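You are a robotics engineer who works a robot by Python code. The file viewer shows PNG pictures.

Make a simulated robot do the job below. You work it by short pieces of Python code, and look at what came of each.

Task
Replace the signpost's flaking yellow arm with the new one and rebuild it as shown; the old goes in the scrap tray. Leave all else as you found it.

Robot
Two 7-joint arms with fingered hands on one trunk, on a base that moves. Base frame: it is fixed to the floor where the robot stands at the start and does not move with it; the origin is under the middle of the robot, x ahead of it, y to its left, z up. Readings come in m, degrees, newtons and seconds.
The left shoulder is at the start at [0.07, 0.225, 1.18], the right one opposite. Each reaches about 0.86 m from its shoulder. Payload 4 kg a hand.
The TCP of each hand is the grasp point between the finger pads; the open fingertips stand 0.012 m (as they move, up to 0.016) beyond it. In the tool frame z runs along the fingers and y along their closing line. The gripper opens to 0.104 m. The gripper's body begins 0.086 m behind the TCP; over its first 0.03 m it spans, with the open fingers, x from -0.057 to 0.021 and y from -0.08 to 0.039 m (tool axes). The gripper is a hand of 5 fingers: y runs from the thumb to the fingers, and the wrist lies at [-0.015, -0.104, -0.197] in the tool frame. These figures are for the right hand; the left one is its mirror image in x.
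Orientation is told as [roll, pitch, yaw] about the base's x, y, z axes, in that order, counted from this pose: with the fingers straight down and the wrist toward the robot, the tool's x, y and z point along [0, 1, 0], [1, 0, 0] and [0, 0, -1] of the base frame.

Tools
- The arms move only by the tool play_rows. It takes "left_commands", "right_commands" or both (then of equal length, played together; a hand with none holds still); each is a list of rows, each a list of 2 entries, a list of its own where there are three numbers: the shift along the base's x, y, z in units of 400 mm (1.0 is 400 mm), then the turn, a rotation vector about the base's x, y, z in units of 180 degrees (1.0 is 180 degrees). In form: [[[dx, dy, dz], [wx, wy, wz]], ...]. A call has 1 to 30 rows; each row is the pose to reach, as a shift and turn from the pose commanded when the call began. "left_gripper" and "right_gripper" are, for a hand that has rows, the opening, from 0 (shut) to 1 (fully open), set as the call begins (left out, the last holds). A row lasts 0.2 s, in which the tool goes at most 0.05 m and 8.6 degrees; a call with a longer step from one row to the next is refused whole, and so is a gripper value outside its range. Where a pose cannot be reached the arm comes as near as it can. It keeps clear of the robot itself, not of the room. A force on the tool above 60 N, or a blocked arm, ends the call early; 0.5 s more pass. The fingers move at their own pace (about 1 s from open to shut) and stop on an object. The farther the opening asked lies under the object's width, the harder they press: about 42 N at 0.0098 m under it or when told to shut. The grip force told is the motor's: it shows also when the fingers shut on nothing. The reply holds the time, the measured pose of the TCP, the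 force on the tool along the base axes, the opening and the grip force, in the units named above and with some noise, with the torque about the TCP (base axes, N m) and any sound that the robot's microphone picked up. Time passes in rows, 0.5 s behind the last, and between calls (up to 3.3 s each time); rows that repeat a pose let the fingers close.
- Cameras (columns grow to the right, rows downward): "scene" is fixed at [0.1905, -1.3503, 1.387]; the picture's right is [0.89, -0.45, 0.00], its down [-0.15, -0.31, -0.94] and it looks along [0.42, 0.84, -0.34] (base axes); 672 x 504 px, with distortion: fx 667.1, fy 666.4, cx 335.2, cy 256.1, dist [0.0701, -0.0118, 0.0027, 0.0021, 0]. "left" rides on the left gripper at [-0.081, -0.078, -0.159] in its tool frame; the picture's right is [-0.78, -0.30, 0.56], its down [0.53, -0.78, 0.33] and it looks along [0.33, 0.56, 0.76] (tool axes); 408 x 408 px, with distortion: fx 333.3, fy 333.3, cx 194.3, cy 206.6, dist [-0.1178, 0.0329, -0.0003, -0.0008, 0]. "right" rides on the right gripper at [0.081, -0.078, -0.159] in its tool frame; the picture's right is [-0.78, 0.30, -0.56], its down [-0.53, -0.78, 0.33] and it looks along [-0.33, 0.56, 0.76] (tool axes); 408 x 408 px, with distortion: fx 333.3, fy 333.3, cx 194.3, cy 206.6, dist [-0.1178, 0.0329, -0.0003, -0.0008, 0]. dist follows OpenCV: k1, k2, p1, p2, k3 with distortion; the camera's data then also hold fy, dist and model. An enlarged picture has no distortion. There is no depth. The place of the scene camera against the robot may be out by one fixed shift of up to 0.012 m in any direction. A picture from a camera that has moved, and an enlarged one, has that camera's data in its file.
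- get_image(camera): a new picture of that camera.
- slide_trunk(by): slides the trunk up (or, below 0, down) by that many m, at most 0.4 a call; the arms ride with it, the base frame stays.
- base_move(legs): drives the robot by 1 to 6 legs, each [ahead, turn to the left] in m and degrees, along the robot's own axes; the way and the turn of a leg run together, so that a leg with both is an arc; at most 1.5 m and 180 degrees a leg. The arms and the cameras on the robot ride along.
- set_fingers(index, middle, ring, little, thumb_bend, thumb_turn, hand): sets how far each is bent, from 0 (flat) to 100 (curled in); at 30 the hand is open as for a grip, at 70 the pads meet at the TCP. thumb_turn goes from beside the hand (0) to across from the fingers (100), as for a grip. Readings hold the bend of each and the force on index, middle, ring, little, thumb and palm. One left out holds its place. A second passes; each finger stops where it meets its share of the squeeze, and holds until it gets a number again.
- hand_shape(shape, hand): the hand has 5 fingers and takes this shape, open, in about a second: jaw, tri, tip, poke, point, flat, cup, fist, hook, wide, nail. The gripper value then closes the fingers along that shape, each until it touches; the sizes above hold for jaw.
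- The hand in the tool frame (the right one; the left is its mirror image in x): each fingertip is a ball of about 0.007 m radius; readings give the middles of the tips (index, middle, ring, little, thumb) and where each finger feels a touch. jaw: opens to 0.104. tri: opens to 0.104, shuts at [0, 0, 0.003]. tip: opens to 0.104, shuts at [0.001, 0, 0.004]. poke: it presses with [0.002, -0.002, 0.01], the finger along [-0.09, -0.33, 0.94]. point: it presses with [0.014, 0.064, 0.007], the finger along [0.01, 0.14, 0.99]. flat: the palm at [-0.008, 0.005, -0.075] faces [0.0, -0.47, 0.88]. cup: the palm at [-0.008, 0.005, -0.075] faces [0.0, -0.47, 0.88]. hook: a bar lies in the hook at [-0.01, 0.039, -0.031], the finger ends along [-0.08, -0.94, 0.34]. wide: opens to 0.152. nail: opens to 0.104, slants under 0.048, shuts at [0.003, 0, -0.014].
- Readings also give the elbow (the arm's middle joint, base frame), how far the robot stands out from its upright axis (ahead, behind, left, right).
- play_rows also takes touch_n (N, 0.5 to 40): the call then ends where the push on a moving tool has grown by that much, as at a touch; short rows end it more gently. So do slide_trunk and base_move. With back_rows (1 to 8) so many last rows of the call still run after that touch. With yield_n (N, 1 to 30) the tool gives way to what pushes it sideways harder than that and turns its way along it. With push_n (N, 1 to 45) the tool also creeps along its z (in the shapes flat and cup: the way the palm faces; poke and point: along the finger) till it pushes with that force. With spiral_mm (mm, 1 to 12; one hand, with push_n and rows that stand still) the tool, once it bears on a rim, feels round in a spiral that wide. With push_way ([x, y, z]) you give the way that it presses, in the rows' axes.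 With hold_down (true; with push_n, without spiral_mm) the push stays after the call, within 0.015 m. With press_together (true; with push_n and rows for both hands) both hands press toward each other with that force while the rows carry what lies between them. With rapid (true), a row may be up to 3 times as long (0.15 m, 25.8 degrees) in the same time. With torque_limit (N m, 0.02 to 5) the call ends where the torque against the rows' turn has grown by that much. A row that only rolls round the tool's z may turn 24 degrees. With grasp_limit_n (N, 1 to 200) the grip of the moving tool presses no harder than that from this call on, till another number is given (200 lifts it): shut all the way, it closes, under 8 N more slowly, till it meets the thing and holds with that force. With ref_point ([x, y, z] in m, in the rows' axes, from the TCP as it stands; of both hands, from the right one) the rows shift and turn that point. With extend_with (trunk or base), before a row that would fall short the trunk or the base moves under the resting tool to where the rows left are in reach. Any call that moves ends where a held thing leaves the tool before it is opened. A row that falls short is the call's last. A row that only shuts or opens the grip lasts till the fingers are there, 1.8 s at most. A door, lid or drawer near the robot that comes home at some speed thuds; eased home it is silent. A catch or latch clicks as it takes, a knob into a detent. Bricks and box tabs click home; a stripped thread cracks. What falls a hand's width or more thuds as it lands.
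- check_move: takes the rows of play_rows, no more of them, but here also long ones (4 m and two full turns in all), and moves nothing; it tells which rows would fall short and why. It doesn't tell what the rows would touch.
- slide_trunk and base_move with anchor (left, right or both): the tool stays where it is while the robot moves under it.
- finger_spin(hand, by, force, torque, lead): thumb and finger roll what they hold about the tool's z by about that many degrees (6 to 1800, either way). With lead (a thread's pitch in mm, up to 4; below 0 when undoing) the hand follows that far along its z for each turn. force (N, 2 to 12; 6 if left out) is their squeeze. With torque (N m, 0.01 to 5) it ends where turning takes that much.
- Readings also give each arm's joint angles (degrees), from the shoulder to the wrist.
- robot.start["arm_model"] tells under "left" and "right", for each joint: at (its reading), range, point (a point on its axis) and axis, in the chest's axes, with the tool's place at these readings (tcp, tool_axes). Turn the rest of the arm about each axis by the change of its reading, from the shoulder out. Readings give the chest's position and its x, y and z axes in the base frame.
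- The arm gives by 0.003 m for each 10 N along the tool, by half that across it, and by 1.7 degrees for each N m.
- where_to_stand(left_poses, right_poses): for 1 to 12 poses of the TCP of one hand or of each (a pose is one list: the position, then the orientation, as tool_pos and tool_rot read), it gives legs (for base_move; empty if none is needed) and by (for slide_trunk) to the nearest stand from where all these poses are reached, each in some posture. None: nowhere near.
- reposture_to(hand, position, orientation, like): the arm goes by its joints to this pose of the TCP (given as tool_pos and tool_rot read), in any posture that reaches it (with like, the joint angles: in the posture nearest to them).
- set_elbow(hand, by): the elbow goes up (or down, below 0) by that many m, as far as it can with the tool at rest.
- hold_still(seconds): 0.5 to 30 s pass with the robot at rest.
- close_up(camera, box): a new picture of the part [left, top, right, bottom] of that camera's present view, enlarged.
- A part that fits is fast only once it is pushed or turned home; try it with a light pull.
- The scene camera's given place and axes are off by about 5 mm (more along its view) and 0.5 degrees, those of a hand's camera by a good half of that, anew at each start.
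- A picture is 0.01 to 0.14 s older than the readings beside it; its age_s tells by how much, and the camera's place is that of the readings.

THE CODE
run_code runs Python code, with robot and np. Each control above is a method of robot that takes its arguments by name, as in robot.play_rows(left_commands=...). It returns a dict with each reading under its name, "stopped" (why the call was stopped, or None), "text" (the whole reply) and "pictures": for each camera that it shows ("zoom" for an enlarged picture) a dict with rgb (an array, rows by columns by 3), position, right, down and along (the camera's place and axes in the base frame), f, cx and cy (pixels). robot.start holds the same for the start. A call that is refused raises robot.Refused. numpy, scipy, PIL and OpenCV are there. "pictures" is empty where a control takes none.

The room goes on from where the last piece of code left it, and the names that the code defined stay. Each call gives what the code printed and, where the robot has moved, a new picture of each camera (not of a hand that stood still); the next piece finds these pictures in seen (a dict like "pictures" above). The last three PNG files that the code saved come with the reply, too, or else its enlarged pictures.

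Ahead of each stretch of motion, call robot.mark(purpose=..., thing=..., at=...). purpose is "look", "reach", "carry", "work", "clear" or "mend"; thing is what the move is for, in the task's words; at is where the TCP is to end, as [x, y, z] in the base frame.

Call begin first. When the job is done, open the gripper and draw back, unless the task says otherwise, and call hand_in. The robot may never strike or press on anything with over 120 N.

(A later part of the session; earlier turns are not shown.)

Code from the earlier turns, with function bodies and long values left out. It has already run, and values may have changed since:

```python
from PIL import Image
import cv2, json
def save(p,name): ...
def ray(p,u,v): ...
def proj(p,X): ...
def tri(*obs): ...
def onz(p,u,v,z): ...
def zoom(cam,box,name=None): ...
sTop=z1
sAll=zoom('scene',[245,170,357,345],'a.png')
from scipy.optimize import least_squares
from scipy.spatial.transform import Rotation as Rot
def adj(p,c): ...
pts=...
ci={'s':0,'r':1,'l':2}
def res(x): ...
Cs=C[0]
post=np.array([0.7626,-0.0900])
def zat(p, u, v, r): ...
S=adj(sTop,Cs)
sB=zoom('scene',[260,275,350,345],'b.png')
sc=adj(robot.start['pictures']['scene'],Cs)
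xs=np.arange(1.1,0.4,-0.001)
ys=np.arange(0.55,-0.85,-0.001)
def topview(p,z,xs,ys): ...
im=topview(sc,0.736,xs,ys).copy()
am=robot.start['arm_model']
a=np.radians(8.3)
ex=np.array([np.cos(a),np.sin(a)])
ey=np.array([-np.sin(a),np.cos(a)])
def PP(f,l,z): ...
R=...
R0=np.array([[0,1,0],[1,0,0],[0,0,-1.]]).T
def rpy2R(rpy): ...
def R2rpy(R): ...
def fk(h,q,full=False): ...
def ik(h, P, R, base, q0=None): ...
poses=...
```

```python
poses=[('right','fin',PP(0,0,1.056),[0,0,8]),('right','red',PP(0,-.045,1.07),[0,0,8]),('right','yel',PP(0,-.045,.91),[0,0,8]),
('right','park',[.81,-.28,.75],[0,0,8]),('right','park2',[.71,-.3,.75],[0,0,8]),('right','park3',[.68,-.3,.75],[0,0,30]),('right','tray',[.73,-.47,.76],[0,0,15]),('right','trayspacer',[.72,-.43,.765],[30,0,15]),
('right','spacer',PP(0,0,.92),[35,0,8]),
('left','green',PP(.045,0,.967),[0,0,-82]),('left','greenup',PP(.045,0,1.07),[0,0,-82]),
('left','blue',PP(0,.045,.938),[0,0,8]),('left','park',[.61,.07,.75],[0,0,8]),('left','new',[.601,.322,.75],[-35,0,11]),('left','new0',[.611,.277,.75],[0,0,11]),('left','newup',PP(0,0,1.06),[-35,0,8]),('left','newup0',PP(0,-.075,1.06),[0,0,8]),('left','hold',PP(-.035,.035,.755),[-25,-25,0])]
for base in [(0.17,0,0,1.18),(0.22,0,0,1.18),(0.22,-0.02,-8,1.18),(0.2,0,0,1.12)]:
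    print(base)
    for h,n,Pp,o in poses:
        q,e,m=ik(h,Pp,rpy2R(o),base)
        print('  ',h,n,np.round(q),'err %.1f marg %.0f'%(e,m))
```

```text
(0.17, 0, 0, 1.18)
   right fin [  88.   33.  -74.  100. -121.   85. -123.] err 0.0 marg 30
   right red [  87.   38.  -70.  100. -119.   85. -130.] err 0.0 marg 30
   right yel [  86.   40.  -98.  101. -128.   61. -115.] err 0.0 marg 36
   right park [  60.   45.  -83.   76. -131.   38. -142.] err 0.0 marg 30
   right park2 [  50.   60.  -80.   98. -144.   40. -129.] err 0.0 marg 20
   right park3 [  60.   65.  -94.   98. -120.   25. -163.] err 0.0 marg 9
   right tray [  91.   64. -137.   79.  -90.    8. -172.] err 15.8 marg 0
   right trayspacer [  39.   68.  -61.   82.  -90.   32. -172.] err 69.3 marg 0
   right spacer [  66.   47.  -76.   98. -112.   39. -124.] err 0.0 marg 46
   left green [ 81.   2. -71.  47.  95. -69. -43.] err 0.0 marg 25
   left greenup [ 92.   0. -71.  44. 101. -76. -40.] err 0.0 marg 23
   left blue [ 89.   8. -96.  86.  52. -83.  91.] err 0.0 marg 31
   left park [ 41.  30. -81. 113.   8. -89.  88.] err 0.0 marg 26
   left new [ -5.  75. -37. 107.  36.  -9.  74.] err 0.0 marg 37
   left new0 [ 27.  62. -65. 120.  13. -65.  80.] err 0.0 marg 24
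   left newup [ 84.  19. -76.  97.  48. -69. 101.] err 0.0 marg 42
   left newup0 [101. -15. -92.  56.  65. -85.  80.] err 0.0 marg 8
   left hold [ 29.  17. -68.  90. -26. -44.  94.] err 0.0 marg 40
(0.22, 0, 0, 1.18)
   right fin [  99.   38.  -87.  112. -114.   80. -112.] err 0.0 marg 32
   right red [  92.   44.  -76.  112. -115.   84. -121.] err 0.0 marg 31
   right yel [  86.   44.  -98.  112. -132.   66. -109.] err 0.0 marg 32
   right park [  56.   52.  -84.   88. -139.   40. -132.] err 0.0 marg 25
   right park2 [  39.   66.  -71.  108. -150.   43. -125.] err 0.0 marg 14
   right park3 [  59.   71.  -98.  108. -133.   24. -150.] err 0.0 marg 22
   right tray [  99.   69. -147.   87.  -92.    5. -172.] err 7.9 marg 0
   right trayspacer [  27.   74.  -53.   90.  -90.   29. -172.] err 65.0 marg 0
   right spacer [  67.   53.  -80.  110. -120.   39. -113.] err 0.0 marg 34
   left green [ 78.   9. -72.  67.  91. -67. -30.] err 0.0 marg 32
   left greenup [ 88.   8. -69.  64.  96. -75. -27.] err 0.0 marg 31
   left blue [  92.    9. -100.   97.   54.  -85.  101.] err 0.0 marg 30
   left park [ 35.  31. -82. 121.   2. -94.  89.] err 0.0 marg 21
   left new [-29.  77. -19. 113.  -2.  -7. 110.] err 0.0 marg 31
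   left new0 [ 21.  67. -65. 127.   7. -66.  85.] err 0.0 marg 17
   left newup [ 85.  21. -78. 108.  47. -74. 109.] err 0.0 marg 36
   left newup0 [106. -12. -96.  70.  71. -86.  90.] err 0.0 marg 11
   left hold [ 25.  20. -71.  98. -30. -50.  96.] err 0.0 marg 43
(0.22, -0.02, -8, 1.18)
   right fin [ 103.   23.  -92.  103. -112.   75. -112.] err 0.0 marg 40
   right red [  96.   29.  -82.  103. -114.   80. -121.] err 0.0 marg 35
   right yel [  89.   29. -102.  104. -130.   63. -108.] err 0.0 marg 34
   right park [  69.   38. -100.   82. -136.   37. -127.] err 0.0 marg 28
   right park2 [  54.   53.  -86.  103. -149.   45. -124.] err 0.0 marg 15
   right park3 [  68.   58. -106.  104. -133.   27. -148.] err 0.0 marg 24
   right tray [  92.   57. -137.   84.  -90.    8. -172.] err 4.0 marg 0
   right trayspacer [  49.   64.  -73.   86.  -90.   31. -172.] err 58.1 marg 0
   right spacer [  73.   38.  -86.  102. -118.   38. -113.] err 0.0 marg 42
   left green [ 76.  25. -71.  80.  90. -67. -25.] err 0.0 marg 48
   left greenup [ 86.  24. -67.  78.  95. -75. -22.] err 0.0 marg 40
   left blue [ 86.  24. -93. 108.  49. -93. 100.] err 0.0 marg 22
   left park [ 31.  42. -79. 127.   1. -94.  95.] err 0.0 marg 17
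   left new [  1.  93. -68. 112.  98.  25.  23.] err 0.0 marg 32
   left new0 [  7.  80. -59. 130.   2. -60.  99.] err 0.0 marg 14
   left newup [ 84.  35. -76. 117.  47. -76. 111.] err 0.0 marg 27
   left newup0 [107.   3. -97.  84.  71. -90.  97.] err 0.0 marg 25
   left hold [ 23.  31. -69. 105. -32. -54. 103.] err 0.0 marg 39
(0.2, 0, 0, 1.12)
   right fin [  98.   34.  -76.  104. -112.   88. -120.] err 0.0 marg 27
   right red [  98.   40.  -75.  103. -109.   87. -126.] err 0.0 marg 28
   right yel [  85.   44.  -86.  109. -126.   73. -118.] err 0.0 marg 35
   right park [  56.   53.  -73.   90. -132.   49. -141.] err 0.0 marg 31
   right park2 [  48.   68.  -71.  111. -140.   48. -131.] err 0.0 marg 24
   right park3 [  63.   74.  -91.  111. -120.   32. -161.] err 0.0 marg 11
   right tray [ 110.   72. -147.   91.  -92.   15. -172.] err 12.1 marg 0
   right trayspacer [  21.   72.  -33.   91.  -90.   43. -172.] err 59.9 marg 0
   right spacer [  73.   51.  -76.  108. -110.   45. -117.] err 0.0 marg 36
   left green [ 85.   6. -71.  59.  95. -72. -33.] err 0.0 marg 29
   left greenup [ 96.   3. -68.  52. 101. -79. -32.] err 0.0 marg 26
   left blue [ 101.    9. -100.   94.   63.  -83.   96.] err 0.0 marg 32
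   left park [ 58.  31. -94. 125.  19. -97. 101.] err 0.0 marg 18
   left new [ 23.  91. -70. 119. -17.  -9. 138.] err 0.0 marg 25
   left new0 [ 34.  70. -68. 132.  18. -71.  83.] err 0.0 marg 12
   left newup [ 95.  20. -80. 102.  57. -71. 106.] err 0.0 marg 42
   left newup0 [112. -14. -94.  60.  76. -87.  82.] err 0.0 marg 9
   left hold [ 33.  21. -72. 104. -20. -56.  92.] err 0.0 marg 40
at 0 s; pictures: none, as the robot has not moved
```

```python
st={}
def upd(r,show=True):
    global st
    if 'right_tool_pos' in r or 'left_tool_pos' in r: st={**st,**r}
    if show: print(r['text'])
    return r
upd(robot.start,False)
robot.mark(purpose='reach',thing='signpost',at=[0.651,-0.235,1.177])
r=upd(robot.base_move(legs=[[0.2,0.0]]))
```

```text
t: 2.0
left_tool_pos: [0.7294, 0.2043, 1.2685]
left_tool_rot: [0.0, 0.0, -0.1]
left_force: [-0.4, -0.2, 0.1]
left_wrist_torque: [0.01, 0.04, 0.02]
left_opening: 0.1036
left_finger_force: 0.2
left_shape: jaw
left_bend: [30.0, 30.0, 30.0, 30.0, 30.0, 97.0]
left_finger forces: [0.0, 0.0, 0.0, 0.0, 0.0, 0.1]
left_fingertips: [[-0.006, 0.0581, 0.0023], [0.0114, 0.0585, 0.0041], [0.0272, 0.0592, -0.0002], [0.0429, 0.057, -0.0196], [0.0, -0.0596, 0.0021]]
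left_joint angles: [100.4, 37.5, -48.6, 96.8, 70.1, -115.2, 47.2]
left_elbow: [0.5319, 0.4132, 1.2419]
right_tool_pos: [0.6517, -0.2339, 1.1775]
right_tool_rot: [0.1, 0.0, 0.0]
right_force: [1.2, 0.0, 0.0]
right_wrist_torque: [0.02, 0.0, -0.03]
right_opening: 0.1035
right_finger_force: 0.1
right_shape: jaw
right_bend: [30.0, 30.0, 30.0, 30.0, 30.0, 97.0]
right_finger forces: [0.0, 0.1, 0.0, 0.1, 0.0, 0.1]
right_fingertips: [[0.0057, 0.0578, 0.0035], [-0.0108, 0.0588, 0.004], [-0.0273, 0.0591, 0.0005], [-0.043, 0.0568, -0.0191], [-0.0008, -0.0583, 0.0029]]
right_joint angles: [84.5, 52.2, -40.5, 123.3, -104.5, 113.9, -123.1]
right_elbow: [0.4832, -0.4787, 1.1728]
trunk travel left (down, up): [-0.675, 0.265]
robot x, y, heading: [0.2, -0.0001, 0.2]
stands out: [0.606, 0.27, 0.495, 0.557]
chest position: [0.2, -0.0006, 1.18]
chest axes: [[1.0, 0.0, -0.0016], [0.0, 1.0, 0.0], [0.0016, 0.0, 1.0]]
at 2 s; pictures: scene, right, left
```

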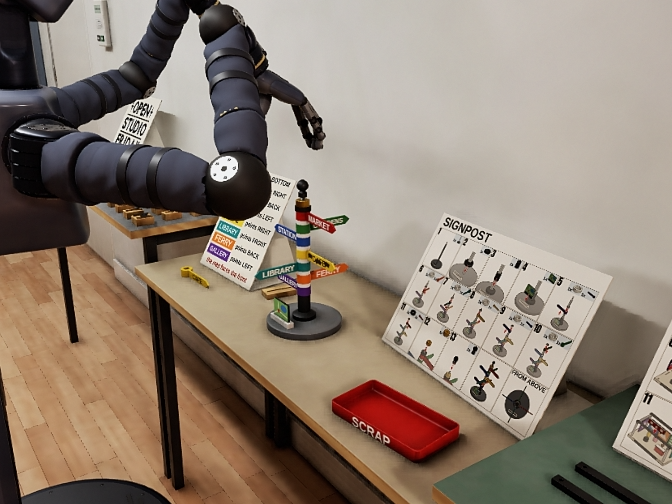

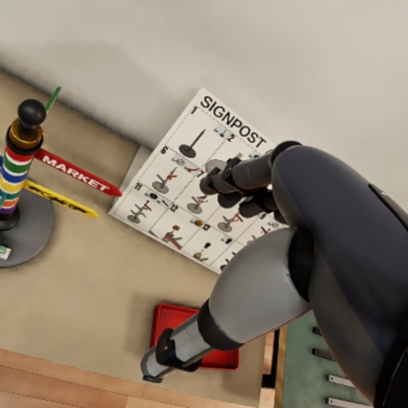

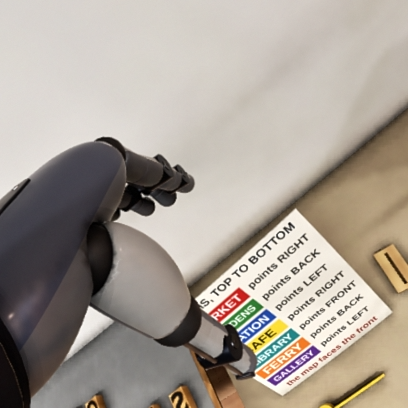

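```python
rs=[robot.get_image(camera='right') for i in range(6)]
print(rs[0].keys()); print(rs[0]['text'])
for x in rs: p=x['pictures']['right']; print(p['position'],p['along'],p['right'])
r2Top=zoom('right',[0,85,75,160],'a.png')
r2Tip=zoom('right',[60,160,135,235],'b.png')
l2=zoom('left',[300,235,408,408],'c.png')
```

```text
dict_keys(['stopped', 'text', 'taken', 'pictures'])
taken
[ 0.5741 -0.1535  1.3365] [ 0.554  -0.3337 -0.7626] [ 0.298  -0.7759  0.5561]
[ 0.5741 -0.1535  1.3365] [ 0.554  -0.3337 -0.7626] [ 0.298  -0.7759  0.5561]
[ 0.5741 -0.1535  1.3365] [ 0.554  -0.3337 -0.7626] [ 0.298  -0.7759  0.5561]
[ 0.5741 -0.1535  1.3365] [ 0.554  -0.3337 -0.7626] [ 0.298  -0.7759  0.5561]
[ 0.5741 -0.1535  1.3365] [ 0.554  -0.3337 -0.7626] [ 0.298  -0.7759  0.5561]
[ 0.5741 -0.1535  1.3365] [ 0.554  -0.3337 -0.7626] [ 0.298  -0.7759  0.5561]
at 2 s; pictures: a.png, b.png, c.png
```

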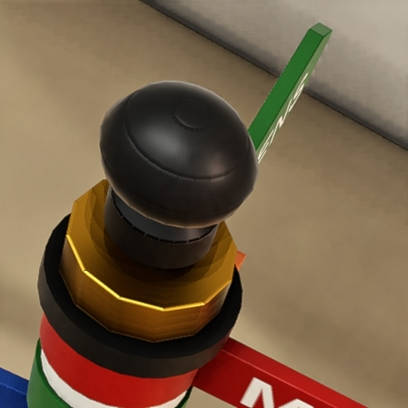

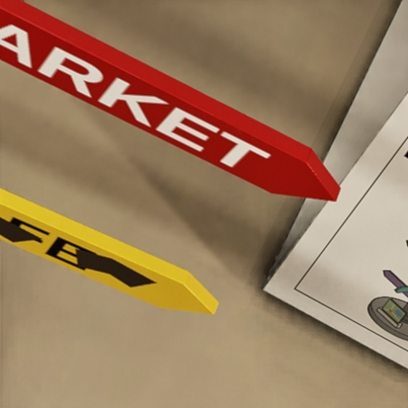

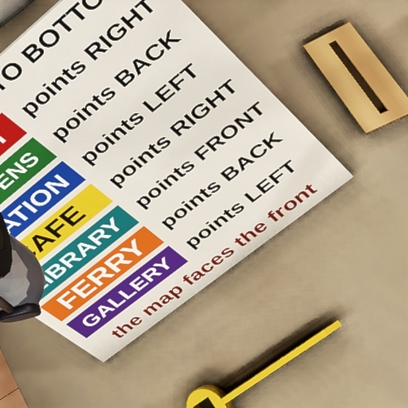

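```python
CAL={'s':Cs.copy(),'r':np.zeros(6),'l':np.zeros(6)}
def cadj(c,p,cal=None,extra=None):
    x=(CAL if cal is None else cal)[c]
    if c=='s': return adj(p,x)
    M=np.array([p['right'],p['down'],p['along']]).T
    y=np.r_[M@x[:3],M@x[3:]]
    if extra is not None: y=y+extra
    return adj(p,y)
pts['top'].append(('r',r2Top,187,118)); pts['ball'].append(('r',r2Top,179,154)); pts['gardens'].append(('r',r2Top,323,28))
pts['market'].append(('r',r2Tip,338,194)); pts['cafe'].append(('r',r2Tip,217,308))
pts['card'].append(('l',l2,353,177)); pts['blk2'].append(('l',l2,367,133)); pts['newtip'].append(('l',l2,339,324))
def bundle(pts,cons=None,verbose=True):
    names=list(pts)
    X0=np.array([tri(*[(cadj(o[0],o[1]),o[2],o[3]) for o in pts[n]])[0] for n in names])
    views=sorted({tuple(np.round(o[1]['position'],5)) for n in names for o in pts[n] if o[0]!='s'}); vi={v:i for i,v in enumerate(views)}
    pre=[]
    for k,n in enumerate(names):
        for c,p,u,v in pts[n]:
            o,d=ray(p,u,v); M=np.array([p['right'],p['down'],p['along']]).T
            pre.append((k,c,o,d,M,None if c=='s' else vi[tuple(np.round(p['position'],5))],p['f']))
    nv=len(views)
    def res(x):
        C=x[:18].reshape(3,6);E=x[18:18+6*nv].reshape(-1,6);P=x[18+6*nv:].reshape(-1,3);out=[]
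        for k,c,o,d,M,v,f in pre:
            cc=C[ci[c]]
            y=cc if c=='s' else np.r_[M@cc[:3],M@cc[3:]]+E[v]
            dd=d+np.cross(y[3:],d); w=P[k]-o-y[:3]
            out+=list(np.cross(w,dd)/(0.0002+1.2*np.linalg.norm(w)/f))
        out+=list(C[0,:3]/0.008)+list(C[0,3:]/np.radians(.4))
        for i in(1,2): out+=list(C[i,:3]/0.002)+list(C[i,3:]/np.radians(.25))
        out+=list((E[:,:3]/0.0004).ravel())+list((E[:,3:]/np.radians(.06)).ravel())
        if cons: out+=cons(dict(zip(names,P)))
        return np.array(out)
    s=least_squares(res,np.r_[CAL['s'],CAL['r'],CAL['l'],np.zeros(6*nv),X0.ravel()],loss='soft_l1',f_scale=2)
    C=s.x[:18].reshape(3,6);P=dict(zip(names,s.x[18+6*nv:].reshape(-1,3)))
    sd=np.sqrt(np.diag(np.linalg.inv(s.jac.T@s.jac)))[18+6*nv:].reshape(-1,3)
    for c in ci: CAL[c]=C[ci[c]].copy()
    if verbose:
        print('cost',s.cost,'n',len(pre)); print(np.c_[C[:,:3]*1000,np.degrees(C[:,3:])].round(2))
        for i,n in enumerate(names): print(n,P[n],(sd[i]*1000).round(1))
    return P
def cons(D):
    out=list((D['station']-D['gallery'])[:2]/0.001)+list((D['market']-D['cafe'])[:2]/0.001)+list((D['gardens']-D['ferry'])[:2]/0.001)
    out+=list(((D['station']+D['market'])/2-D['ball'])[:2]/0.001)+list((D['top']-D['ball'])[:2]/0.0004)
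    return out
P=bundle(pts,cons)
```

```text
cost 8.885085623240272 n 35
[[ 8.12  1.39  5.49  0.19 -0.13 -0.35]
 [-0.04 -0.2   0.42 -0.03 -0.24  0.18]
 [ 0.34  0.62 -0.46  0.02  0.13  0.01]]
station [0.7425 0.0305 0.9351] [2.3 2.3 2.9]
gallery [0.7429 0.0304 0.8186] [2.5 2.4 4.4]
gardens [ 0.8817 -0.0717  0.9629] [2.5 2.3 2.9]
ferry [ 0.8816 -0.0717  0.8469] [2.6 2.4 3.3]
market [ 0.7781 -0.2102  0.9895] [2.2 2.1 2.6]
cafe [ 0.7779 -0.2104  0.9068] [2.2 2.2 2.8]
ball [ 0.7601 -0.0891  1.0578] [2.1 2.  2.4]
top [ 0.7599 -0.0888  1.0695] [2.1 2.  2.4]
newhub [0.6    0.3214 0.7578] [2.6 3.4 4.1]
newtip [0.624  0.2022 0.7476] [2.5 2.9 3.7]
blk1 [0.7304 0.0713 0.7527] [2.5 2.7 3.5]
blk2 [0.7323 0.1104 0.7504] [2.5 2.7 3.5]
card [0.7095 0.1366 0.7411] [2.5 2.7 3.6]
at 2 s; pictures: none, as the robot has not moved
```

```python
post=np.array([0.7601,-0.0891]); a=np.radians(8.3); ex=np.array([np.cos(a),np.sin(a)]); ey=np.array([-np.sin(a),np.cos(a)])
def PP(f,l,z): return np.r_[post+f*ex+l*ey,z]
S0=cadj('s',robot.start['pictures']['scene']); L0=cadj('l',robot.start['pictures']['left']); Rr0=cadj('r',robot.start['pictures']['right'])
print('arms card top right',tri((cadj('s',sAll),324,34),(L0,241,119),(cadj('l',seen['left']),296,208)))
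print('sign card top left',tri((S0,443,212),(Rr0,231,32),(cadj('r',seen['right']),203,87)))
print('sign card bot left',tri((S0,381,338),(Rr0,147,144),(cadj('r',seen['right']),108,212)))
sT=zoom('scene',[325,370,470,470],'a.png'); rT=zoom('right',[140,290,250,400],'b.png')
SB=cadj('s',sB)
for u,v in[(58,320),(603,310),(330,431),(330,197)]: print('disc',onz(SB,u,v,0.752), np.linalg.norm(onz(SB,u,v,0.752)[:2]-post))

CMD={h:[np.array(st[h+'_tool_pos'],float),rpy2R(st[h+'_tool_rot'])] for h in('left','right')}
def meas(h): return np.array(st[h+'_tool_pos'],float),rpy2R(st[h+'_tool_rot'])
def dense(start,wps,blend=0.04):
    Ps=[start[0]]+[np.array(w[0],float) for w in wps]; Rs=[start[1]]
    for w in wps: Rs.append(Rs[-1] if len(w)<2 or w[1] is None else (rpy2R(w[1]) if np.shape(w[1])==(3,) else np.array(w[1])))
    def at(i,t): 
        return Ps[i]+(Ps[i+1]-Ps[i])*t, Rot.from_rotvec(Rot.from_matrix(Rs[i+1]@Rs[i].T).as_rotvec()*t).as_matrix()@Rs[i]
    n=len(Ps)-1; Ls=[np.linalg.norm(Ps[i+1]-Ps[i])+1e-9 for i in range(n)]
    b=[0]+[min(blend,Ls[i]*.45,Ls[i+1]*.45) for i in range(n-1)]+[0]; out=[]
    for i in range(n):
        t0=b[i]/Ls[i]; t1=1-b[i+1]/Ls[i]
        for t in np.linspace(t0,t1,40): out.append(at(i,t))
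        if i<n-1:
            A=at(i,t1);B=at(i+1,b[i+1]/Ls[i+1]); rv=Rot.from_matrix(B[1]@A[1].T).as_rotvec()
            for t in np.linspace(0,1,14)[1:-1]:
                out.append(((1-t)**2*A[0]+2*t*(1-t)*Ps[i+1]+t*t*B[0],Rot.from_rotvec(rv*t).as_matrix()@A[1]))
    return out
def cost(D,v,w):
    c=[0]
    for A,B in zip(D[:-1],D[1:]): c.append(c[-1]+max(np.linalg.norm(B[0]-A[0])/v,np.degrees(Rot.from_matrix(B[1]@A[1].T).magnitude())/w,1e-9))
    return np.array(c)
def prof(N,ease):
    wv=np.ones(N)
    if ease:
        for k,f in enumerate([.35,.75]):
            if k<N: wv[k]=min(wv[k],f)
        for k,f in enumerate([.2,.5,.8]):
            if k<N: wv[N-1-k]=min(wv[N-1-k],f)
    return wv
def plan(left=None,right=None,v=0.044,w=7.8,ease=True,blend=0.04,nmin=1):
    D={h:dense(CMD[h],x,blend) for h,x in(('left',left),('right',right)) if x is not None}
    Cc={h:cost(D[h],v,w) for h in D}; T=max(c[-1] for c in Cc.values()); N=nmin
    while prof(N,ease).sum()<T-1e-6: N+=1
    s=np.cumsum(prof(N,ease)); s/=s[-1]; out={}
    for h in D:
        rows=[]
        for x in s*Cc[h][-1]:
            i=min(np.searchsorted(Cc[h],x,'right')-1,len(D[h])-2); t=np.clip((x-Cc[h][i])/(Cc[h][i+1]-Cc[h][i]),0,1); A,B=D[h][i],D[h][i+1]
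            rows.append((A[0]+(B[0]-A[0])*t,Rot.from_rotvec(Rot.from_matrix(B[1]@A[1].T).as_rotvec()*t).as_matrix()@A[1]))
        out[h]=rows
    return out
def torows(h,rows): return [[[float(x) for x in (p-CMD[h][0])/0.4],[float(x) for x in Rot.from_matrix(R@CMD[h][1].T).as_rotvec()/np.pi]] for p,R in rows]
def brief(r,hs=('left','right')):
    print('t',r.get('t'),'stopped:',r['stopped'])
    for h in hs:
        print(' ',h,'pos',r[h+'_tool_pos'],'rot',r[h+'_tool_rot'],'F',r[h+'_force'],'T',r[h+'_wrist_torque'],'open',r[h+'_opening'],'grip',r[h+'_finger_force'],r[h+'_finger forces'],'q',r[h+'_joint angles'],'dev mm',((np.array(r[h+'_tool_pos'])-CMD[h][0])*1000).round(1))
    for line in r['text'].split('\n'):
        k=line.split(':')[0]
        if not(k in robot.start or k=='t' or line.startswith('at ')): print('  >>',line)
def run(pl,lg=None,rg=None,show=True,**kw):
    N=len(next(iter(pl.values()))); nch=-(-N//30); per=-(-N//nch)
    for i in range(0,N,per):
        args={h+'_commands':torows(h,pl[h][i:i+per]) for h in pl}
        if i==0:
            if lg is not None: args['left_gripper']=float(lg)
            if rg is not None: args['right_gripper']=float(rg)
        r=upd(robot.play_rows(**args,**kw),False)
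        for h in pl:
            CMD[h]=list(pl[h][i:i+per][-1])
            if r['stopped'] or any(k in kw for k in('push_n','yield_n')): CMD[h]=[meas(h)[0],CMD[h][1]]
        if r['stopped']: break
    if show: brief(r,tuple(pl))
    return r
def move(left=None,right=None,lg=None,rg=None,v=0.044,w=7.8,ease=True,blend=0.04,nmin=1,show=True,**kw):
    return run(plan(left,right,v,w,ease,blend,nmin),lg,rg,show,**kw)
def check(left=None,right=None,**kw):
    pl=plan(left,right,**kw); N=len(next(iter(pl.values()))); idx=np.unique(np.linspace(0,N-1,min(N,30)).round().astype(int))
    print('rows',N,robot.check_move(**{h+'_commands':torows(h,[pl[h][i] for i in idx]) for h in pl})['text'])
def grip(h,g,n=1,**kw):
    return run({h:[tuple(CMD[h])]*n},**{h[0]+'g':g},**kw)
CMD['left'][1]=rpy2R([0,0,0]); CMD['right'][1]=rpy2R([0,0,0])
def tilt(yaw,roll=0,pitch=0): return rpy2R([roll,pitch,yaw])
RL=tilt(8.3,-35)
check(left=[(PP(0,.09,.94)-RL[:,2]*.06,RL),(PP(0,.09,.94),RL)],right=[(PP(0,0,1.11),[0,0,8.3]),(PP(0,0,1.06),None)])
```

```text
arms card top right (array([0.8587, 0.1673, 0.9994]), [0.0003, 0.0012, 0.0012])
sign card top left (array([ 1.0182, -0.2374,  1.004 ]), [0.0011, 0.0011, 0.0013])
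sign card bot left (array([ 0.8719, -0.2431,  0.7443]), [0.0027, 0.0023, 0.002])
disc [ 0.678  -0.0626  0.752 ] 0.08629598190064136
disc [ 0.8326 -0.1325  0.752 ] 0.0845305495544804
disc [ 0.7217 -0.1709  0.752 ] 0.09039517904857607
disc [ 0.7927 -0.0142  0.752 ] 0.08169330014586565
rows 12 every row is in reach
left fingertips at the last pose, as now bent (base frame): [[0.803, 0.002, 0.942], [0.802, 0.015, 0.931], [0.8, 0.031, 0.925], [0.794, 0.054, 0.931], [0.686, -0.01, 0.939]]
right fingertips at the last pose, as now bent (base frame): [[0.815, -0.075, 1.057], [0.819, -0.092, 1.056], [0.821, -0.109, 1.06], [0.821, -0.124, 1.079], [0.7, -0.098, 1.058]]
at 2 s; pictures: scene, a.png, b.png
```

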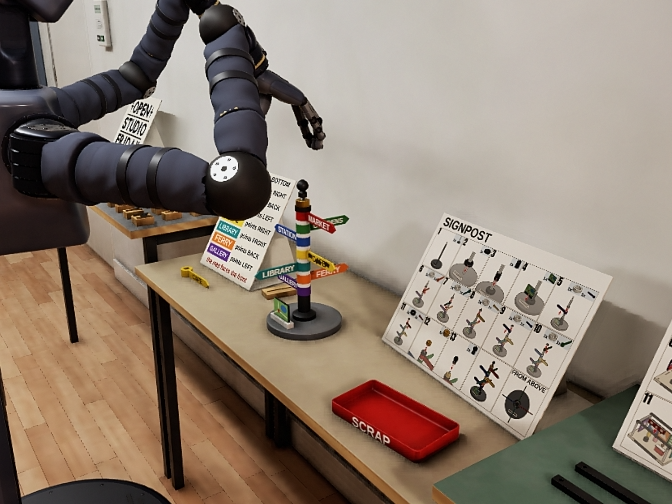

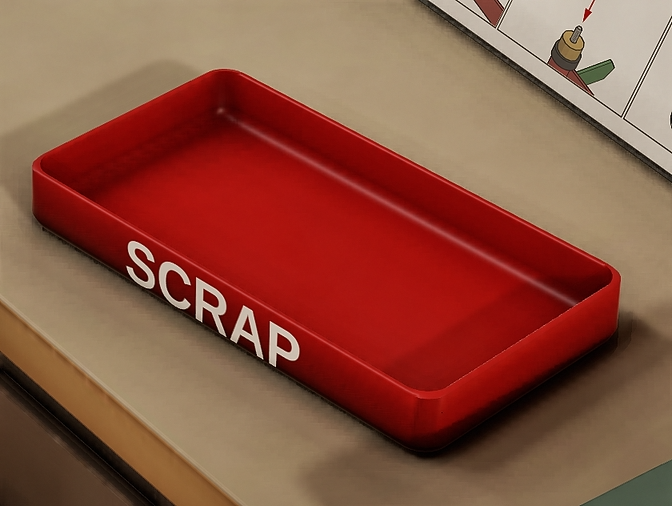

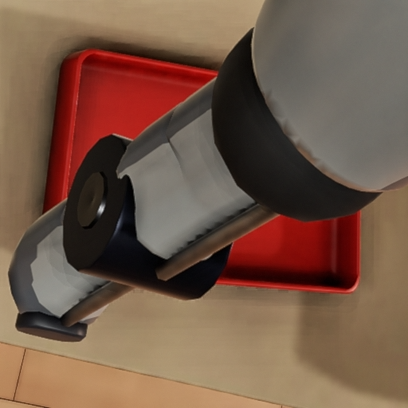

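```python
robot.mark(purpose='reach',thing='finial on the signpost',at=list(PP(0,0,1.10)))
r=upd(robot.hand_shape(shape='tip',hand='right'),False); print(r['right_fingertips'],r['right_bend'],r['right_opening'])
r=upd(robot.hand_shape(shape='tri',hand='left'),False); print(r['left_fingertips'],r['left_bend'],r['left_opening'])
r=move(left=[(PP(0,.09,.94)-RL[:,2]*.05,RL)],right=[(PP(-.01,-.03,1.13),[0,0,8.3]),(PP(0,0,1.10),None)],lg=0.33,rg=0.46)
print(r['right_fingertips'],r['left_fingertips'])
```

```text
[[0.0007, 0.058, 0.0034], [-0.0097, -0.0051, -0.0452], [-0.0247, -0.0067, -0.0516], [-0.0363, -0.0096, -0.0561], [-0.0008, -0.0583, 0.0029]] [31.0, 92.0, 93.0, 92.0, 30.0, 97.0] 0.1029
[[-0.0083, 0.058, 0.0032], [0.0092, 0.0586, 0.0035], [0.0255, -0.0078, -0.049], [0.0371, -0.009, -0.0555], [0.0, -0.0596, 0.0021]] [31.0, 30.0, 92.0, 92.0, 30.0, 97.0] 0.102
t 6.5 stopped: None
  left pos [0.7385, 0.028, 0.9813] rot [-34.9, 0.0, 8.1] F [-0.2, -0.5, 1.0] T [0.04, -0.01, 0.0] open 0.0345 grip 0.0 [0.0, 0.1, 0.1, 0.0, 0.0, 0.0] q [63.3, 39.2, -66.4, 118.4, 40.1, -68.8, 95.3] dev mm [-4.5 -0.3  0.3]
  right pos [0.7592, -0.0899, 1.1003] rot [-0.2, 0.1, 8.2] F [-0.2, 0.4, -0.2] T [0.0, -0.02, 0.02] open 0.0463 grip 0.1 [0.1, 0.0, 0.0, 0.1, 0.0, 0.1] q [88.7, 32.4, -66.1, 104.9, -118.0, 94.3, -123.2] dev mm [-0.9 -0.8  0.3]
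  >> left joints allow a turn about the tool's z of: [50.0, -100.0]
  >> right joints allow a turn about the tool's z of: [140.0, -40.0]
[[0.001, 0.0313, 0.0043], [-0.0094, -0.0042, -0.0472], [-0.0246, -0.0064, -0.0547], [-0.0355, -0.0088, -0.0627], [-0.0002, -0.0316, 0.0029]] [[-0.009, 0.0237, 0.0035], [0.0087, 0.0243, 0.0039], [0.024, -0.0075, -0.0559], [0.0369, -0.0086, -0.0621], [0.0004, -0.0253, 0.003]]
at 6 s; pictures: scene, right, left
```

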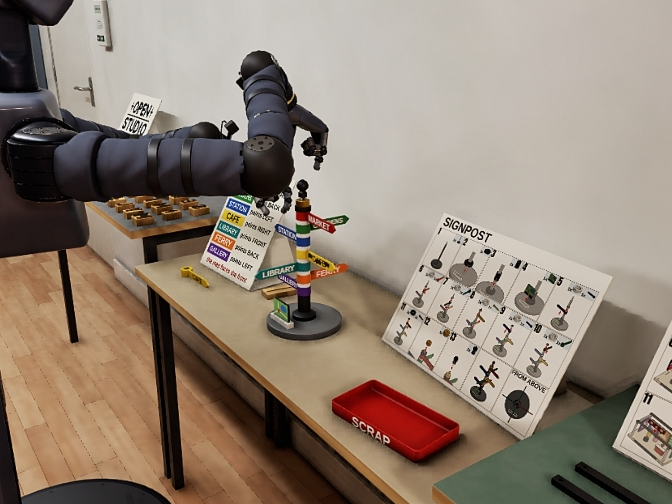

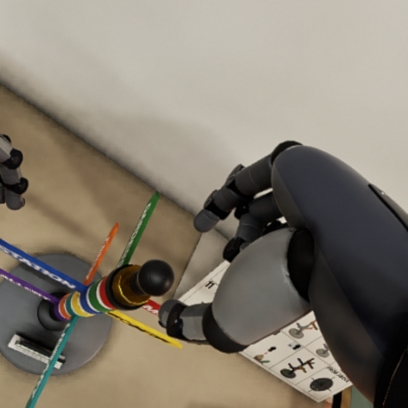

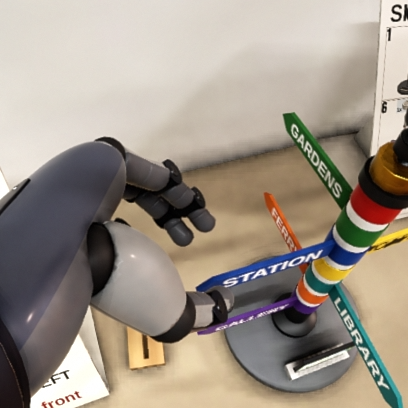

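```python
CMD['left'][0]=meas('left')[0]
r3Top=zoom('right',[105,245,185,325],'a.png')
r3Tips=zoom('right',[95,180,230,365],'b.png')
l3=zoom('left',[250,100,408,258],'c.png')
```

```text
at 6 s; pictures: a.png, b.png, c.png
```

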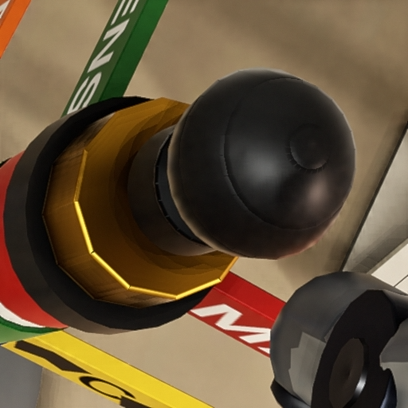

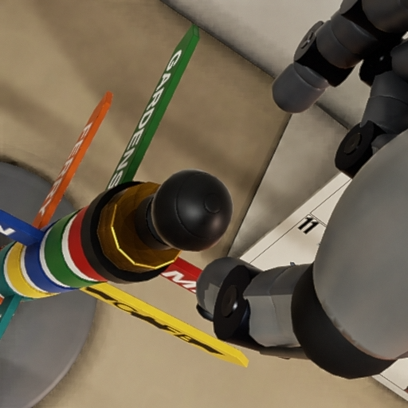

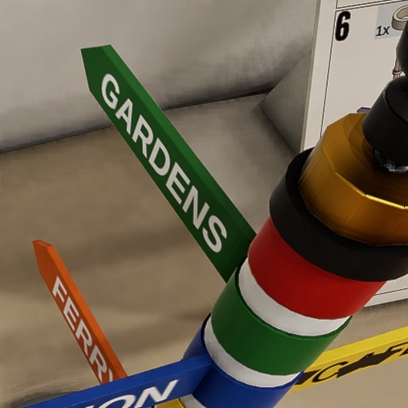

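```python
l3b=zoom('left',[160,190,260,345],'a.png')
s3=zoom('scene',[275,130,350,240],'b.png')
r3c=zoom('right',[125,300,195,370],'c.png')
```

```text
at 6 s; pictures: a.png, b.png, c.png
```

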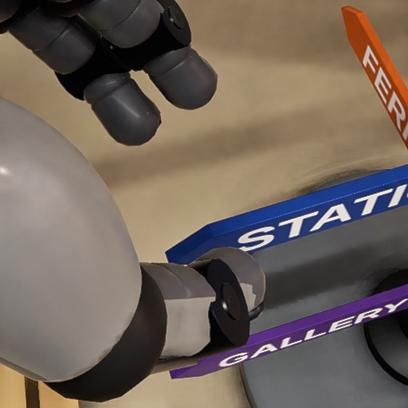

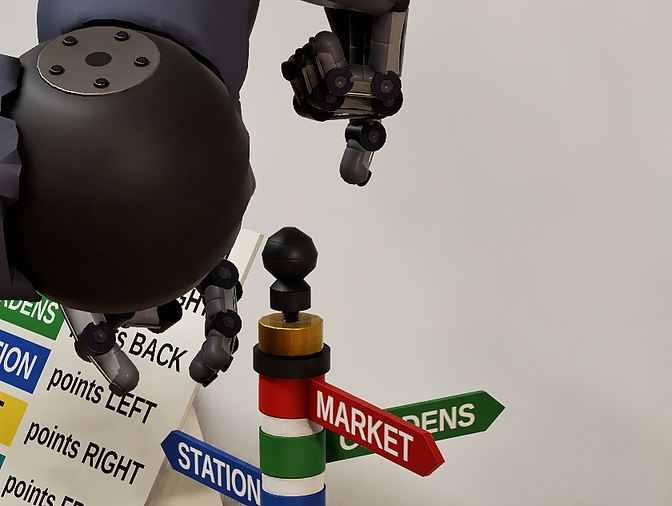

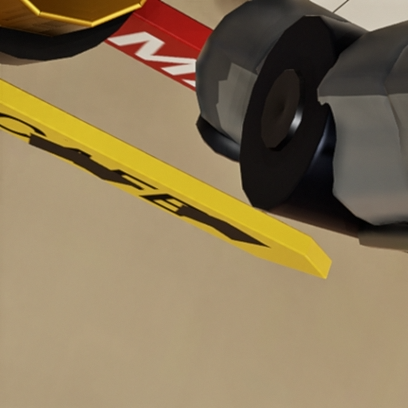

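```python
def tips(h):
    p,R=meas(h); return p+np.array(st[h+'_fingertips'])@R.T
KN={}
tr,tl=tips('right'),tips('left')
print(proj(cadj('r',r3Tips),tr[[0,4]]),proj(cadj('l',l3b),tl[[0,1,4]]),proj(cadj('s',s3),np.r_[tr[[0]],tl[[0,1,4]]]))
def draw(p,c,X,name,rad=None):
    im=p['rgb'].copy(); q=cadj(c,p); uv=proj(q,X)
    for x,(u,v) in zip(np.atleast_2d(X),uv):
        if rad: cv2.circle(im,(int(u*16),int(v*16)),int(16*rad*p['f']/((x-q['position'])@q['along'])),(0,255,255),1,cv2.LINE_AA,4)
        cv2.circle(im,(int(u*16),int(v*16)),20,(255,0,255),-1,cv2.LINE_AA,4)
    Image.fromarray(im).save(name)
def zoomat(c,X,half,name=None):
    cam={'s':'scene','r':'right','l':'left'}[c]
    p=robot.get_image(camera=cam)['pictures'][cam]; u,v=proj(cadj(c,p),X)[0]; H,W=p['rgb'].shape[:2]
    hx=half*(W/H); box=[max(0,u-hx),max(0,v-half),min(W,u+hx),min(H,v+half)]
    return zoom(cam,[int(round(b)) for b in box],name)
f1=zoomat('r',tr[0],30); draw(f1,'r',tr[[0]],'a.png',.007)
f2=zoomat('l',tl[:2].mean(0),32); draw(f2,'l',tl[:2],'b.png',.007)
f3=zoomat('s',PP(0,0,1.06),38); draw(f3,'s',np.r_[tr[[0]],tl[[0,4]]],'c.png',.007)
```

```text
[[288.9561  98.4104]
 [222.9685 303.9711]] [[176.0047  95.5411]
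 [120.057  130.8034]
 [210.8164 305.977 ]] [[344.3227 162.8139]
 [207.1789 350.1329]
 [194.1337 363.7838]
 [113.5643 371.4989]]
at 6 s; pictures: a.png, b.png, c.png
```

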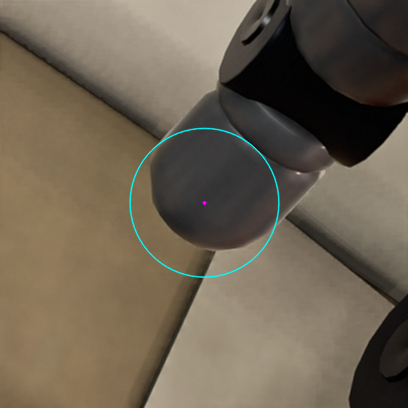

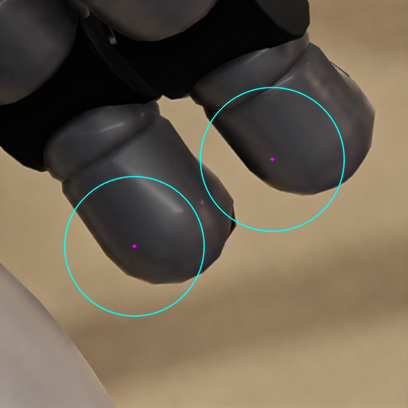

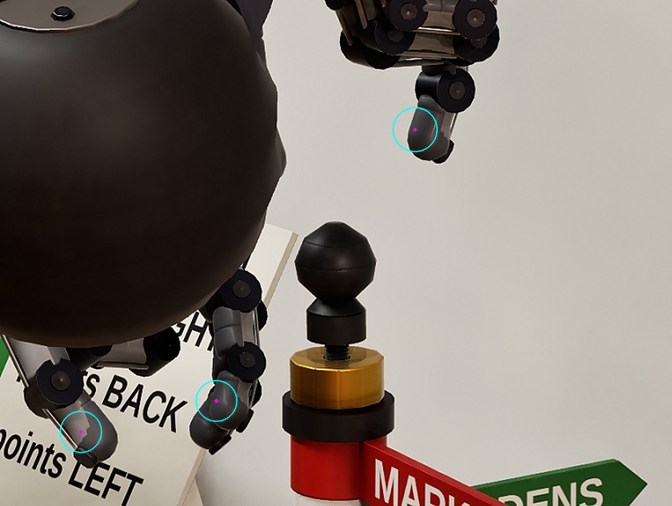

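```python
pts['top'].append(('r',r3Top,308,147)); pts['ball'].append(('r',r3Top,262,164)); pts['gardens']+=[('r',r3Tips,196,26),('l',l3,83,50)]
pts['ferry']+=[('r',r3Tips,109,94),('l',l3b,346,9)]; pts['cafe'].append(('r',r3c,328,270)); pts['station'].append(('l',l3b,169,256)); pts['gallery'].append(('l',l3b,171,374))
print('without tips'); P=bundle(pts,cons)
pts2=dict(pts)
pts2['ri']=[('r',f1,218,183),('s',f3,430,142)]; KN['ri']=tr[0]
pts2['li']=[('l',f2,310,130),('s',f3,222,414)]; KN['li']=tl[0]
pts2['lm']=[('l',f2,168,218),('s',f3,209,432)]; KN['lm']=tl[1]
print('tips free'); P=bundle(pts2,cons)
for k in KN: print(k,((P[k]-KN[k])*1000).round(1))
def cons2(D): 
    out=cons(D)
    for k in KN: out+=list((D[k]-KN[k])/0.0007)
    return out
print('tips tied'); P=bundle(pts2,cons2)
for k in KN: print(k,((P[k]-KN[k])*1000).round(1))
```

```text
without tips
cost 16.167786911905328 n 44
[[ 7.87  3.23  5.47  0.21 -0.19 -0.43]
 [ 1.75  0.33 -0.25 -0.01 -0.13  0.2 ]
 [-1.47  0.15 -1.21  0.25  0.23  0.11]]
station [0.7436 0.029  0.9369] [1.8 1.7 2.2]
gallery [0.7437 0.0287 0.8196] [2.  1.8 3.4]
gardens [ 0.8819 -0.074   0.9655] [2.  1.7 1.9]
ferry [ 0.8813 -0.0746  0.8497] [2.1 1.8 2.3]
market [ 0.7782 -0.2121  0.9917] [1.9 1.8 1.9]
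cafe [ 0.7779 -0.2122  0.909 ] [1.8 1.9 2. ]
ball [ 0.7605 -0.0909  1.0593] [1.7 1.6 1.7]
top [ 0.7604 -0.0907  1.0713] [1.7 1.6 1.7]
newhub [0.6021 0.3205 0.7596] [2.4 2.9 3.5]
newtip [0.6259 0.2013 0.7495] [2.2 2.5 3. ]
blk1 [0.7317 0.0699 0.7549] [2.2 2.2 2.7]
blk2 [0.7337 0.1091 0.7525] [2.2 2.2 2.8]
card [0.711  0.1354 0.7432] [2.2 2.3 2.9]
tips free
cost 21.423039827392177 n 50
[[ 5.51  2.21  4.84  0.32 -0.11 -0.57]
 [ 2.55  0.03 -0.12 -0.   -0.16  0.21]
 [-1.35  0.86 -1.01  0.39  0.21  0.1 ]]
station [0.7436 0.0288 0.9375] [1.8 1.7 2.2]
gallery [0.7437 0.0286 0.8207] [2.  1.8 3.4]
gardens [ 0.8825 -0.0743  0.9657] [2.  1.7 1.9]
ferry [ 0.8818 -0.0749  0.8499] [2.1 1.8 2.3]
market [ 0.7788 -0.2124  0.992 ] [1.8 1.8 1.9]
cafe [ 0.7784 -0.2125  0.9093] [1.8 1.9 2. ]
ball [ 0.761  -0.0912  1.0599] [1.7 1.6 1.7]
top [ 0.761  -0.091   1.0719] [1.7 1.6 1.7]
newhub [0.6028 0.3196 0.7617] [2.4 2.9 3.4]
newtip [0.6265 0.201  0.7511] [2.2 2.5 3. ]
blk1 [0.7322 0.0697 0.7559] [2.2 2.2 2.6]
blk2 [0.7343 0.1089 0.7536] [2.2 2.2 2.7]
card [0.7116 0.1351 0.7445] [2.2 2.3 2.8]
ri [ 0.7962 -0.0885  1.0942] [1.8 1.7 1.7]
li [0.7682 0.0191 0.982 ] [1.8 1.6 2. ]
lm [0.7676 0.0339 0.971 ] [1.8 1.6 2. ]
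ri [ 6.2 -4.  -1.8]
li [ 4.9 -2.9 -1.6]
lm [ 5.7 -2.4 -2.1]
tips tied
cost 28.254032042976117 n 50
[[ 2.67  7.03  4.18  0.37 -0.14 -0.51]
 [-0.65  1.24 -3.06  0.02 -0.27  0.24]
 [-3.08  3.85 -3.62  0.25  0.23  0.14]]
station [0.7386 0.0316 0.9397] [0.8 0.7 1.2]
gallery [0.7386 0.0314 0.8233] [1.1 0.8 2.7]
gardens [ 0.8769 -0.071   0.9673] [1.  0.7 1. ]
ferry [ 0.8762 -0.0715  0.8518] [1.  0.8 1.4]
market [ 0.7739 -0.2085  0.9934] [1.  0.9 1.2]
cafe [ 0.7735 -0.2084  0.9108] [0.9 0.9 1.2]
ball [ 0.756  -0.0879  1.0613] [0.7 0.6 0.7]
top [ 0.756  -0.0878  1.0733] [0.7 0.6 0.7]
newhub [0.5977 0.3222 0.7641] [1.6 2.  2.3]
newtip [0.6215 0.2037 0.7535] [1.4 1.6 1.8]
blk1 [0.727  0.0726 0.7583] [1.3 1.4 1.5]
blk2 [0.7291 0.1117 0.756 ] [1.3 1.4 1.6]
card [0.7064 0.1379 0.7469] [1.3 1.4 1.6]
ri [ 0.7906 -0.085   1.0958] [0.6 0.6 0.6]
li [0.7632 0.0219 0.9837] [0.5 0.5 0.6]
lm [0.7622 0.0365 0.9731] [0.5 0.5 0.6]
ri [ 0.6 -0.6 -0.1]
li [-0.1 -0.2  0.1]
lm [0.3 0.2 0. ]
at 6 s; pictures: none, as the robot has not moved
```

```python
post=np.array([0.7565,-0.0882])
robot.mark(purpose='reach',thing='finial, and the blue arm to steady the signpost',at=list(PP(0,0,1.0648)))
r=move(left=[(PP(0,.088,.944),RL)],right=[(PP(0,0,1.0648),[0,0,8.3])],v=0.02)
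tr,tl=tips('right'),tips('left')
f1=zoomat('r',PP(0,0,1.061),75); draw(f1,'r',np.r_[tr[[0,4]],[PP(0,0,1.0613)]],'a.png',.007)
f2=zoomat('l',PP(0,.088,.94),60); draw(f2,'l',tl[[0,1,4]],'b.png',.007)
f3=zoomat('s',PP(0,0,1.05),28); draw(f3,'s',np.r_[tr[[0,4]],[PP(0,0,1.0613)]],'c.png',.007)
```

```text
t 8.0 stopped: None
  left pos [0.7453, -0.0001, 0.9431] rot [-35.2, 0.2, 8.1] F [0.6, -0.6, 0.4] T [-0.01, -0.01, -0.02] open 0.0345 grip 0.1 [0.0, 0.0, 0.1, 0.0, 0.0, 0.0] q [59.6, 34.1, -68.8, 114.0, 33.6, -66.7, 96.7] dev mm [ 1.5  1.  -0.9]
  right pos [0.754, -0.0883, 1.0665] rot [-0.2, 0.1, 8.3] F [0.5, 0.5, -0.7] T [-0.03, -0.04, 0.02] open 0.0463 grip 0.0 [0.0, 0.0, 0.0, 0.1, 0.0, 0.1] q [85.2, 33.7, -68.1, 107.8, -121.1, 91.9, -121.1] dev mm [-2.5 -0.1  1.7]
  >> left joints allow a turn about the tool's z of: [50.0, -100.0]
  >> right joints allow a turn about the tool's z of: [160.0, -40.0]
at 8 s; pictures: scene, right, left, a.png, b.png, c.png
```

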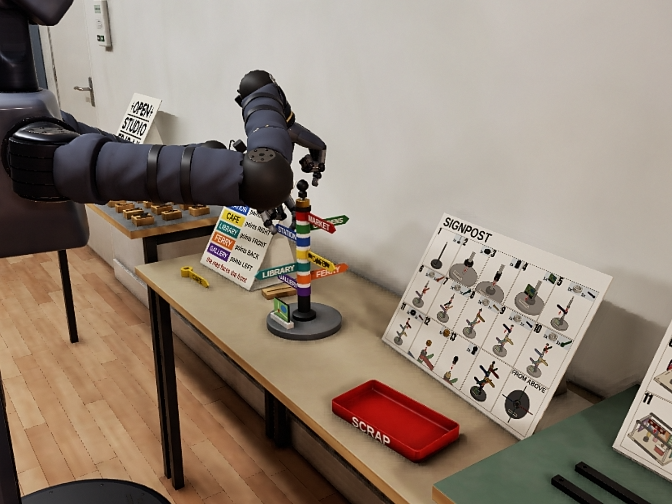

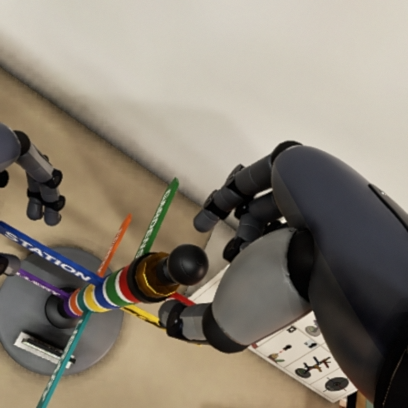

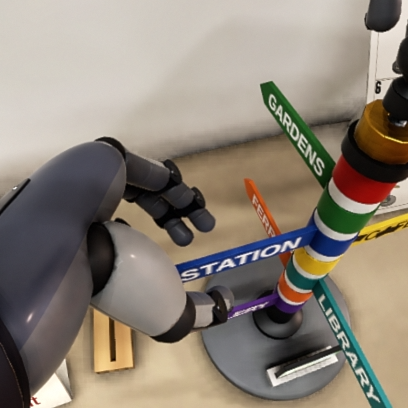

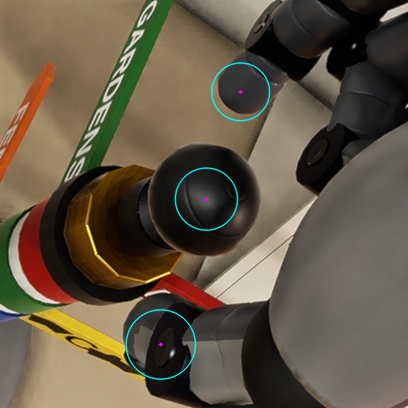

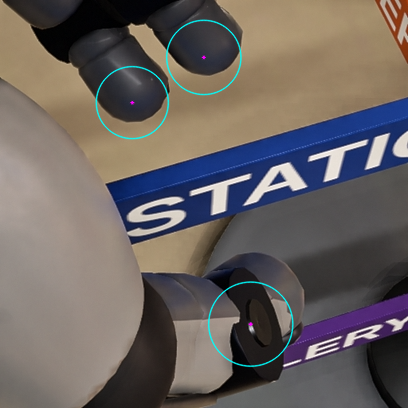

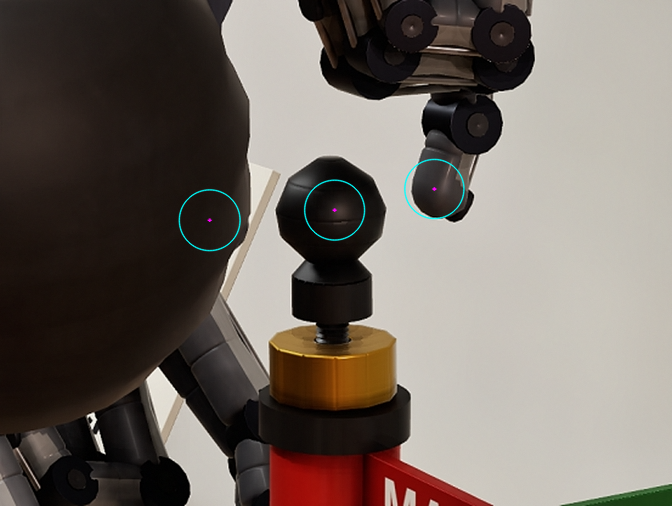

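```python
robot.mark(purpose='work',thing='grip the finial and steady the signpost',at=list(PP(0,0,1.0648)))
r=run({'left':[tuple(CMD['left'])],'right':[tuple(CMD['right'])]},lg=0,rg=0,grasp_limit_n=10)
print(r['text'])
f3=zoomat('s',PP(0,0,1.05),28,'c.png'); f1=zoomat('r',PP(0,0,1.061),60,'a.png'); f2=zoomat('l',PP(0,.088,.94),60,'b.png')
```

```text
t 10.8 stopped: None
  left pos [0.7464, -0.001, 0.944] rot [-35.2, 0.1, 8.1] F [0.4, -0.1, 0.1] T [-0.01, -0.02, 0.0] open 0.0002 grip 9.9 [3.9, 5.4, 0.0, 0.0, 9.5, 0.0] q [59.7, 33.9, -68.8, 113.7, 33.6, -66.7, 96.7] dev mm [2.6 0.1 0. ]
  right pos [0.7552, -0.0888, 1.0692] rot [-0.2, -0.3, 8.3] F [0.1, -0.6, 7.2] T [-0.01, -0.03, 0.0] open 0.0164 grip 5.8 [5.3, 0.2, 0.0, 0.0, 5.1, 0.0] q [85.5, 33.7, -67.9, 107.8, -121.0, 92.0, -121.2] dev mm [-1.3 -0.6  4.4]
  >> left_mean force: [-0.12, -0.18, 0.0]
  >> left_touch: [[-0.0081, 0.0001, 0.0042], [0.0086, 0.0003, 0.0042], -, -, [0.0007, -0.0042, 0.0025]]
  >> right_mean force: [0.32, -0.17, 4.08]
  >> right_touch: [[0.0004, 0.0119, 0.0036], -, -, -, [-0.0005, -0.0094, 0.0032]]
  >> left joints allow a turn about the tool's z of: [50.0, -100.0]
  >> right joints allow a turn about the tool's z of: [160.0, -40.0]
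t: 10.8
left_tool_pos: [0.7464, -0.001, 0.944]
left_tool_rot: [-35.2, 0.1, 8.1]
left_force: [0.4, -0.1, 0.1]
left_mean force: [-0.12, -0.18, 0.0]
left_wrist_torque: [-0.01, -0.02, 0.0]
left_opening: 0.0002
left_finger_force: 9.9
left_shape: tri
left_bend: [70.0, 71.0, 100.0, 100.0, 68.0, 100.0]
left_finger forces: [3.9, 5.4, 0.0, 0.0, 9.5, 0.0]
left_fingertips: [[-0.0072, 0.0047, 0.0042], [0.0078, 0.0052, 0.0035], [0.0249, -0.0045, -0.0647], [0.0358, -0.0054, -0.0699], [-0.0004, -0.0084, 0.0026]]
left_touch: [[-0.0081, 0.0001, 0.0042], [0.0086, 0.0003, 0.0042], -, -, [0.0007, -0.0042, 0.0025]]
left_joint angles: [59.7, 33.9, -68.8, 113.7, 33.6, -66.7, 96.7]
left_elbow: [0.52, 0.3948, 1.0366]
right_tool_pos: [0.7552, -0.0888, 1.0692]
right_tool_rot: [-0.2, -0.3, 8.3]
right_force: [0.1, -0.6, 7.2]
right_mean force: [0.32, -0.17, 4.08]
right_wrist_torque: [-0.01, -0.03, 0.0]
right_opening: 0.0164
right_finger_force: 5.8
right_shape: tip
right_bend: [66.0, 97.0, 99.0, 100.0, 65.0, 100.0]
right_finger forces: [5.3, 0.2, 0.0, 0.0, 5.1, 0.0]
right_fingertips: [[0.0022, 0.0126, 0.0029], [-0.0092, -0.0023, -0.0543], [-0.0253, -0.0058, -0.0622], [-0.0366, -0.0075, -0.0673], [-0.001, -0.0111, 0.0021]]
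right_touch: [[0.0004, 0.0119, 0.0036], -, -, -, [-0.0005, -0.0094, 0.0032]]
right_joint angles: [85.5, 33.7, -67.9, 107.8, -121.0, 92.0, -121.2]
right_elbow: [0.5542, -0.3914, 1.1615]
left joints allow a turn about the tool's z of: [50.0, -100.0]
right joints allow a turn about the tool's z of: [160.0, -40.0]
trunk travel left (down, up): [-0.67, 0.27]
robot x, y, heading: [0.1998, -0.0001, 0.2]
stands out: [0.601, 0.27, 0.466, 0.465]
chest position: [0.1973, -0.0003, 1.1749]
chest axes: [[1.0, 0.0, 0.0005], [0.0, 1.0, -0.0001], [-0.0005, 0.0001, 1.0]]
at 11 s; pictures: scene, right, left, c.png, a.png, b.png
```

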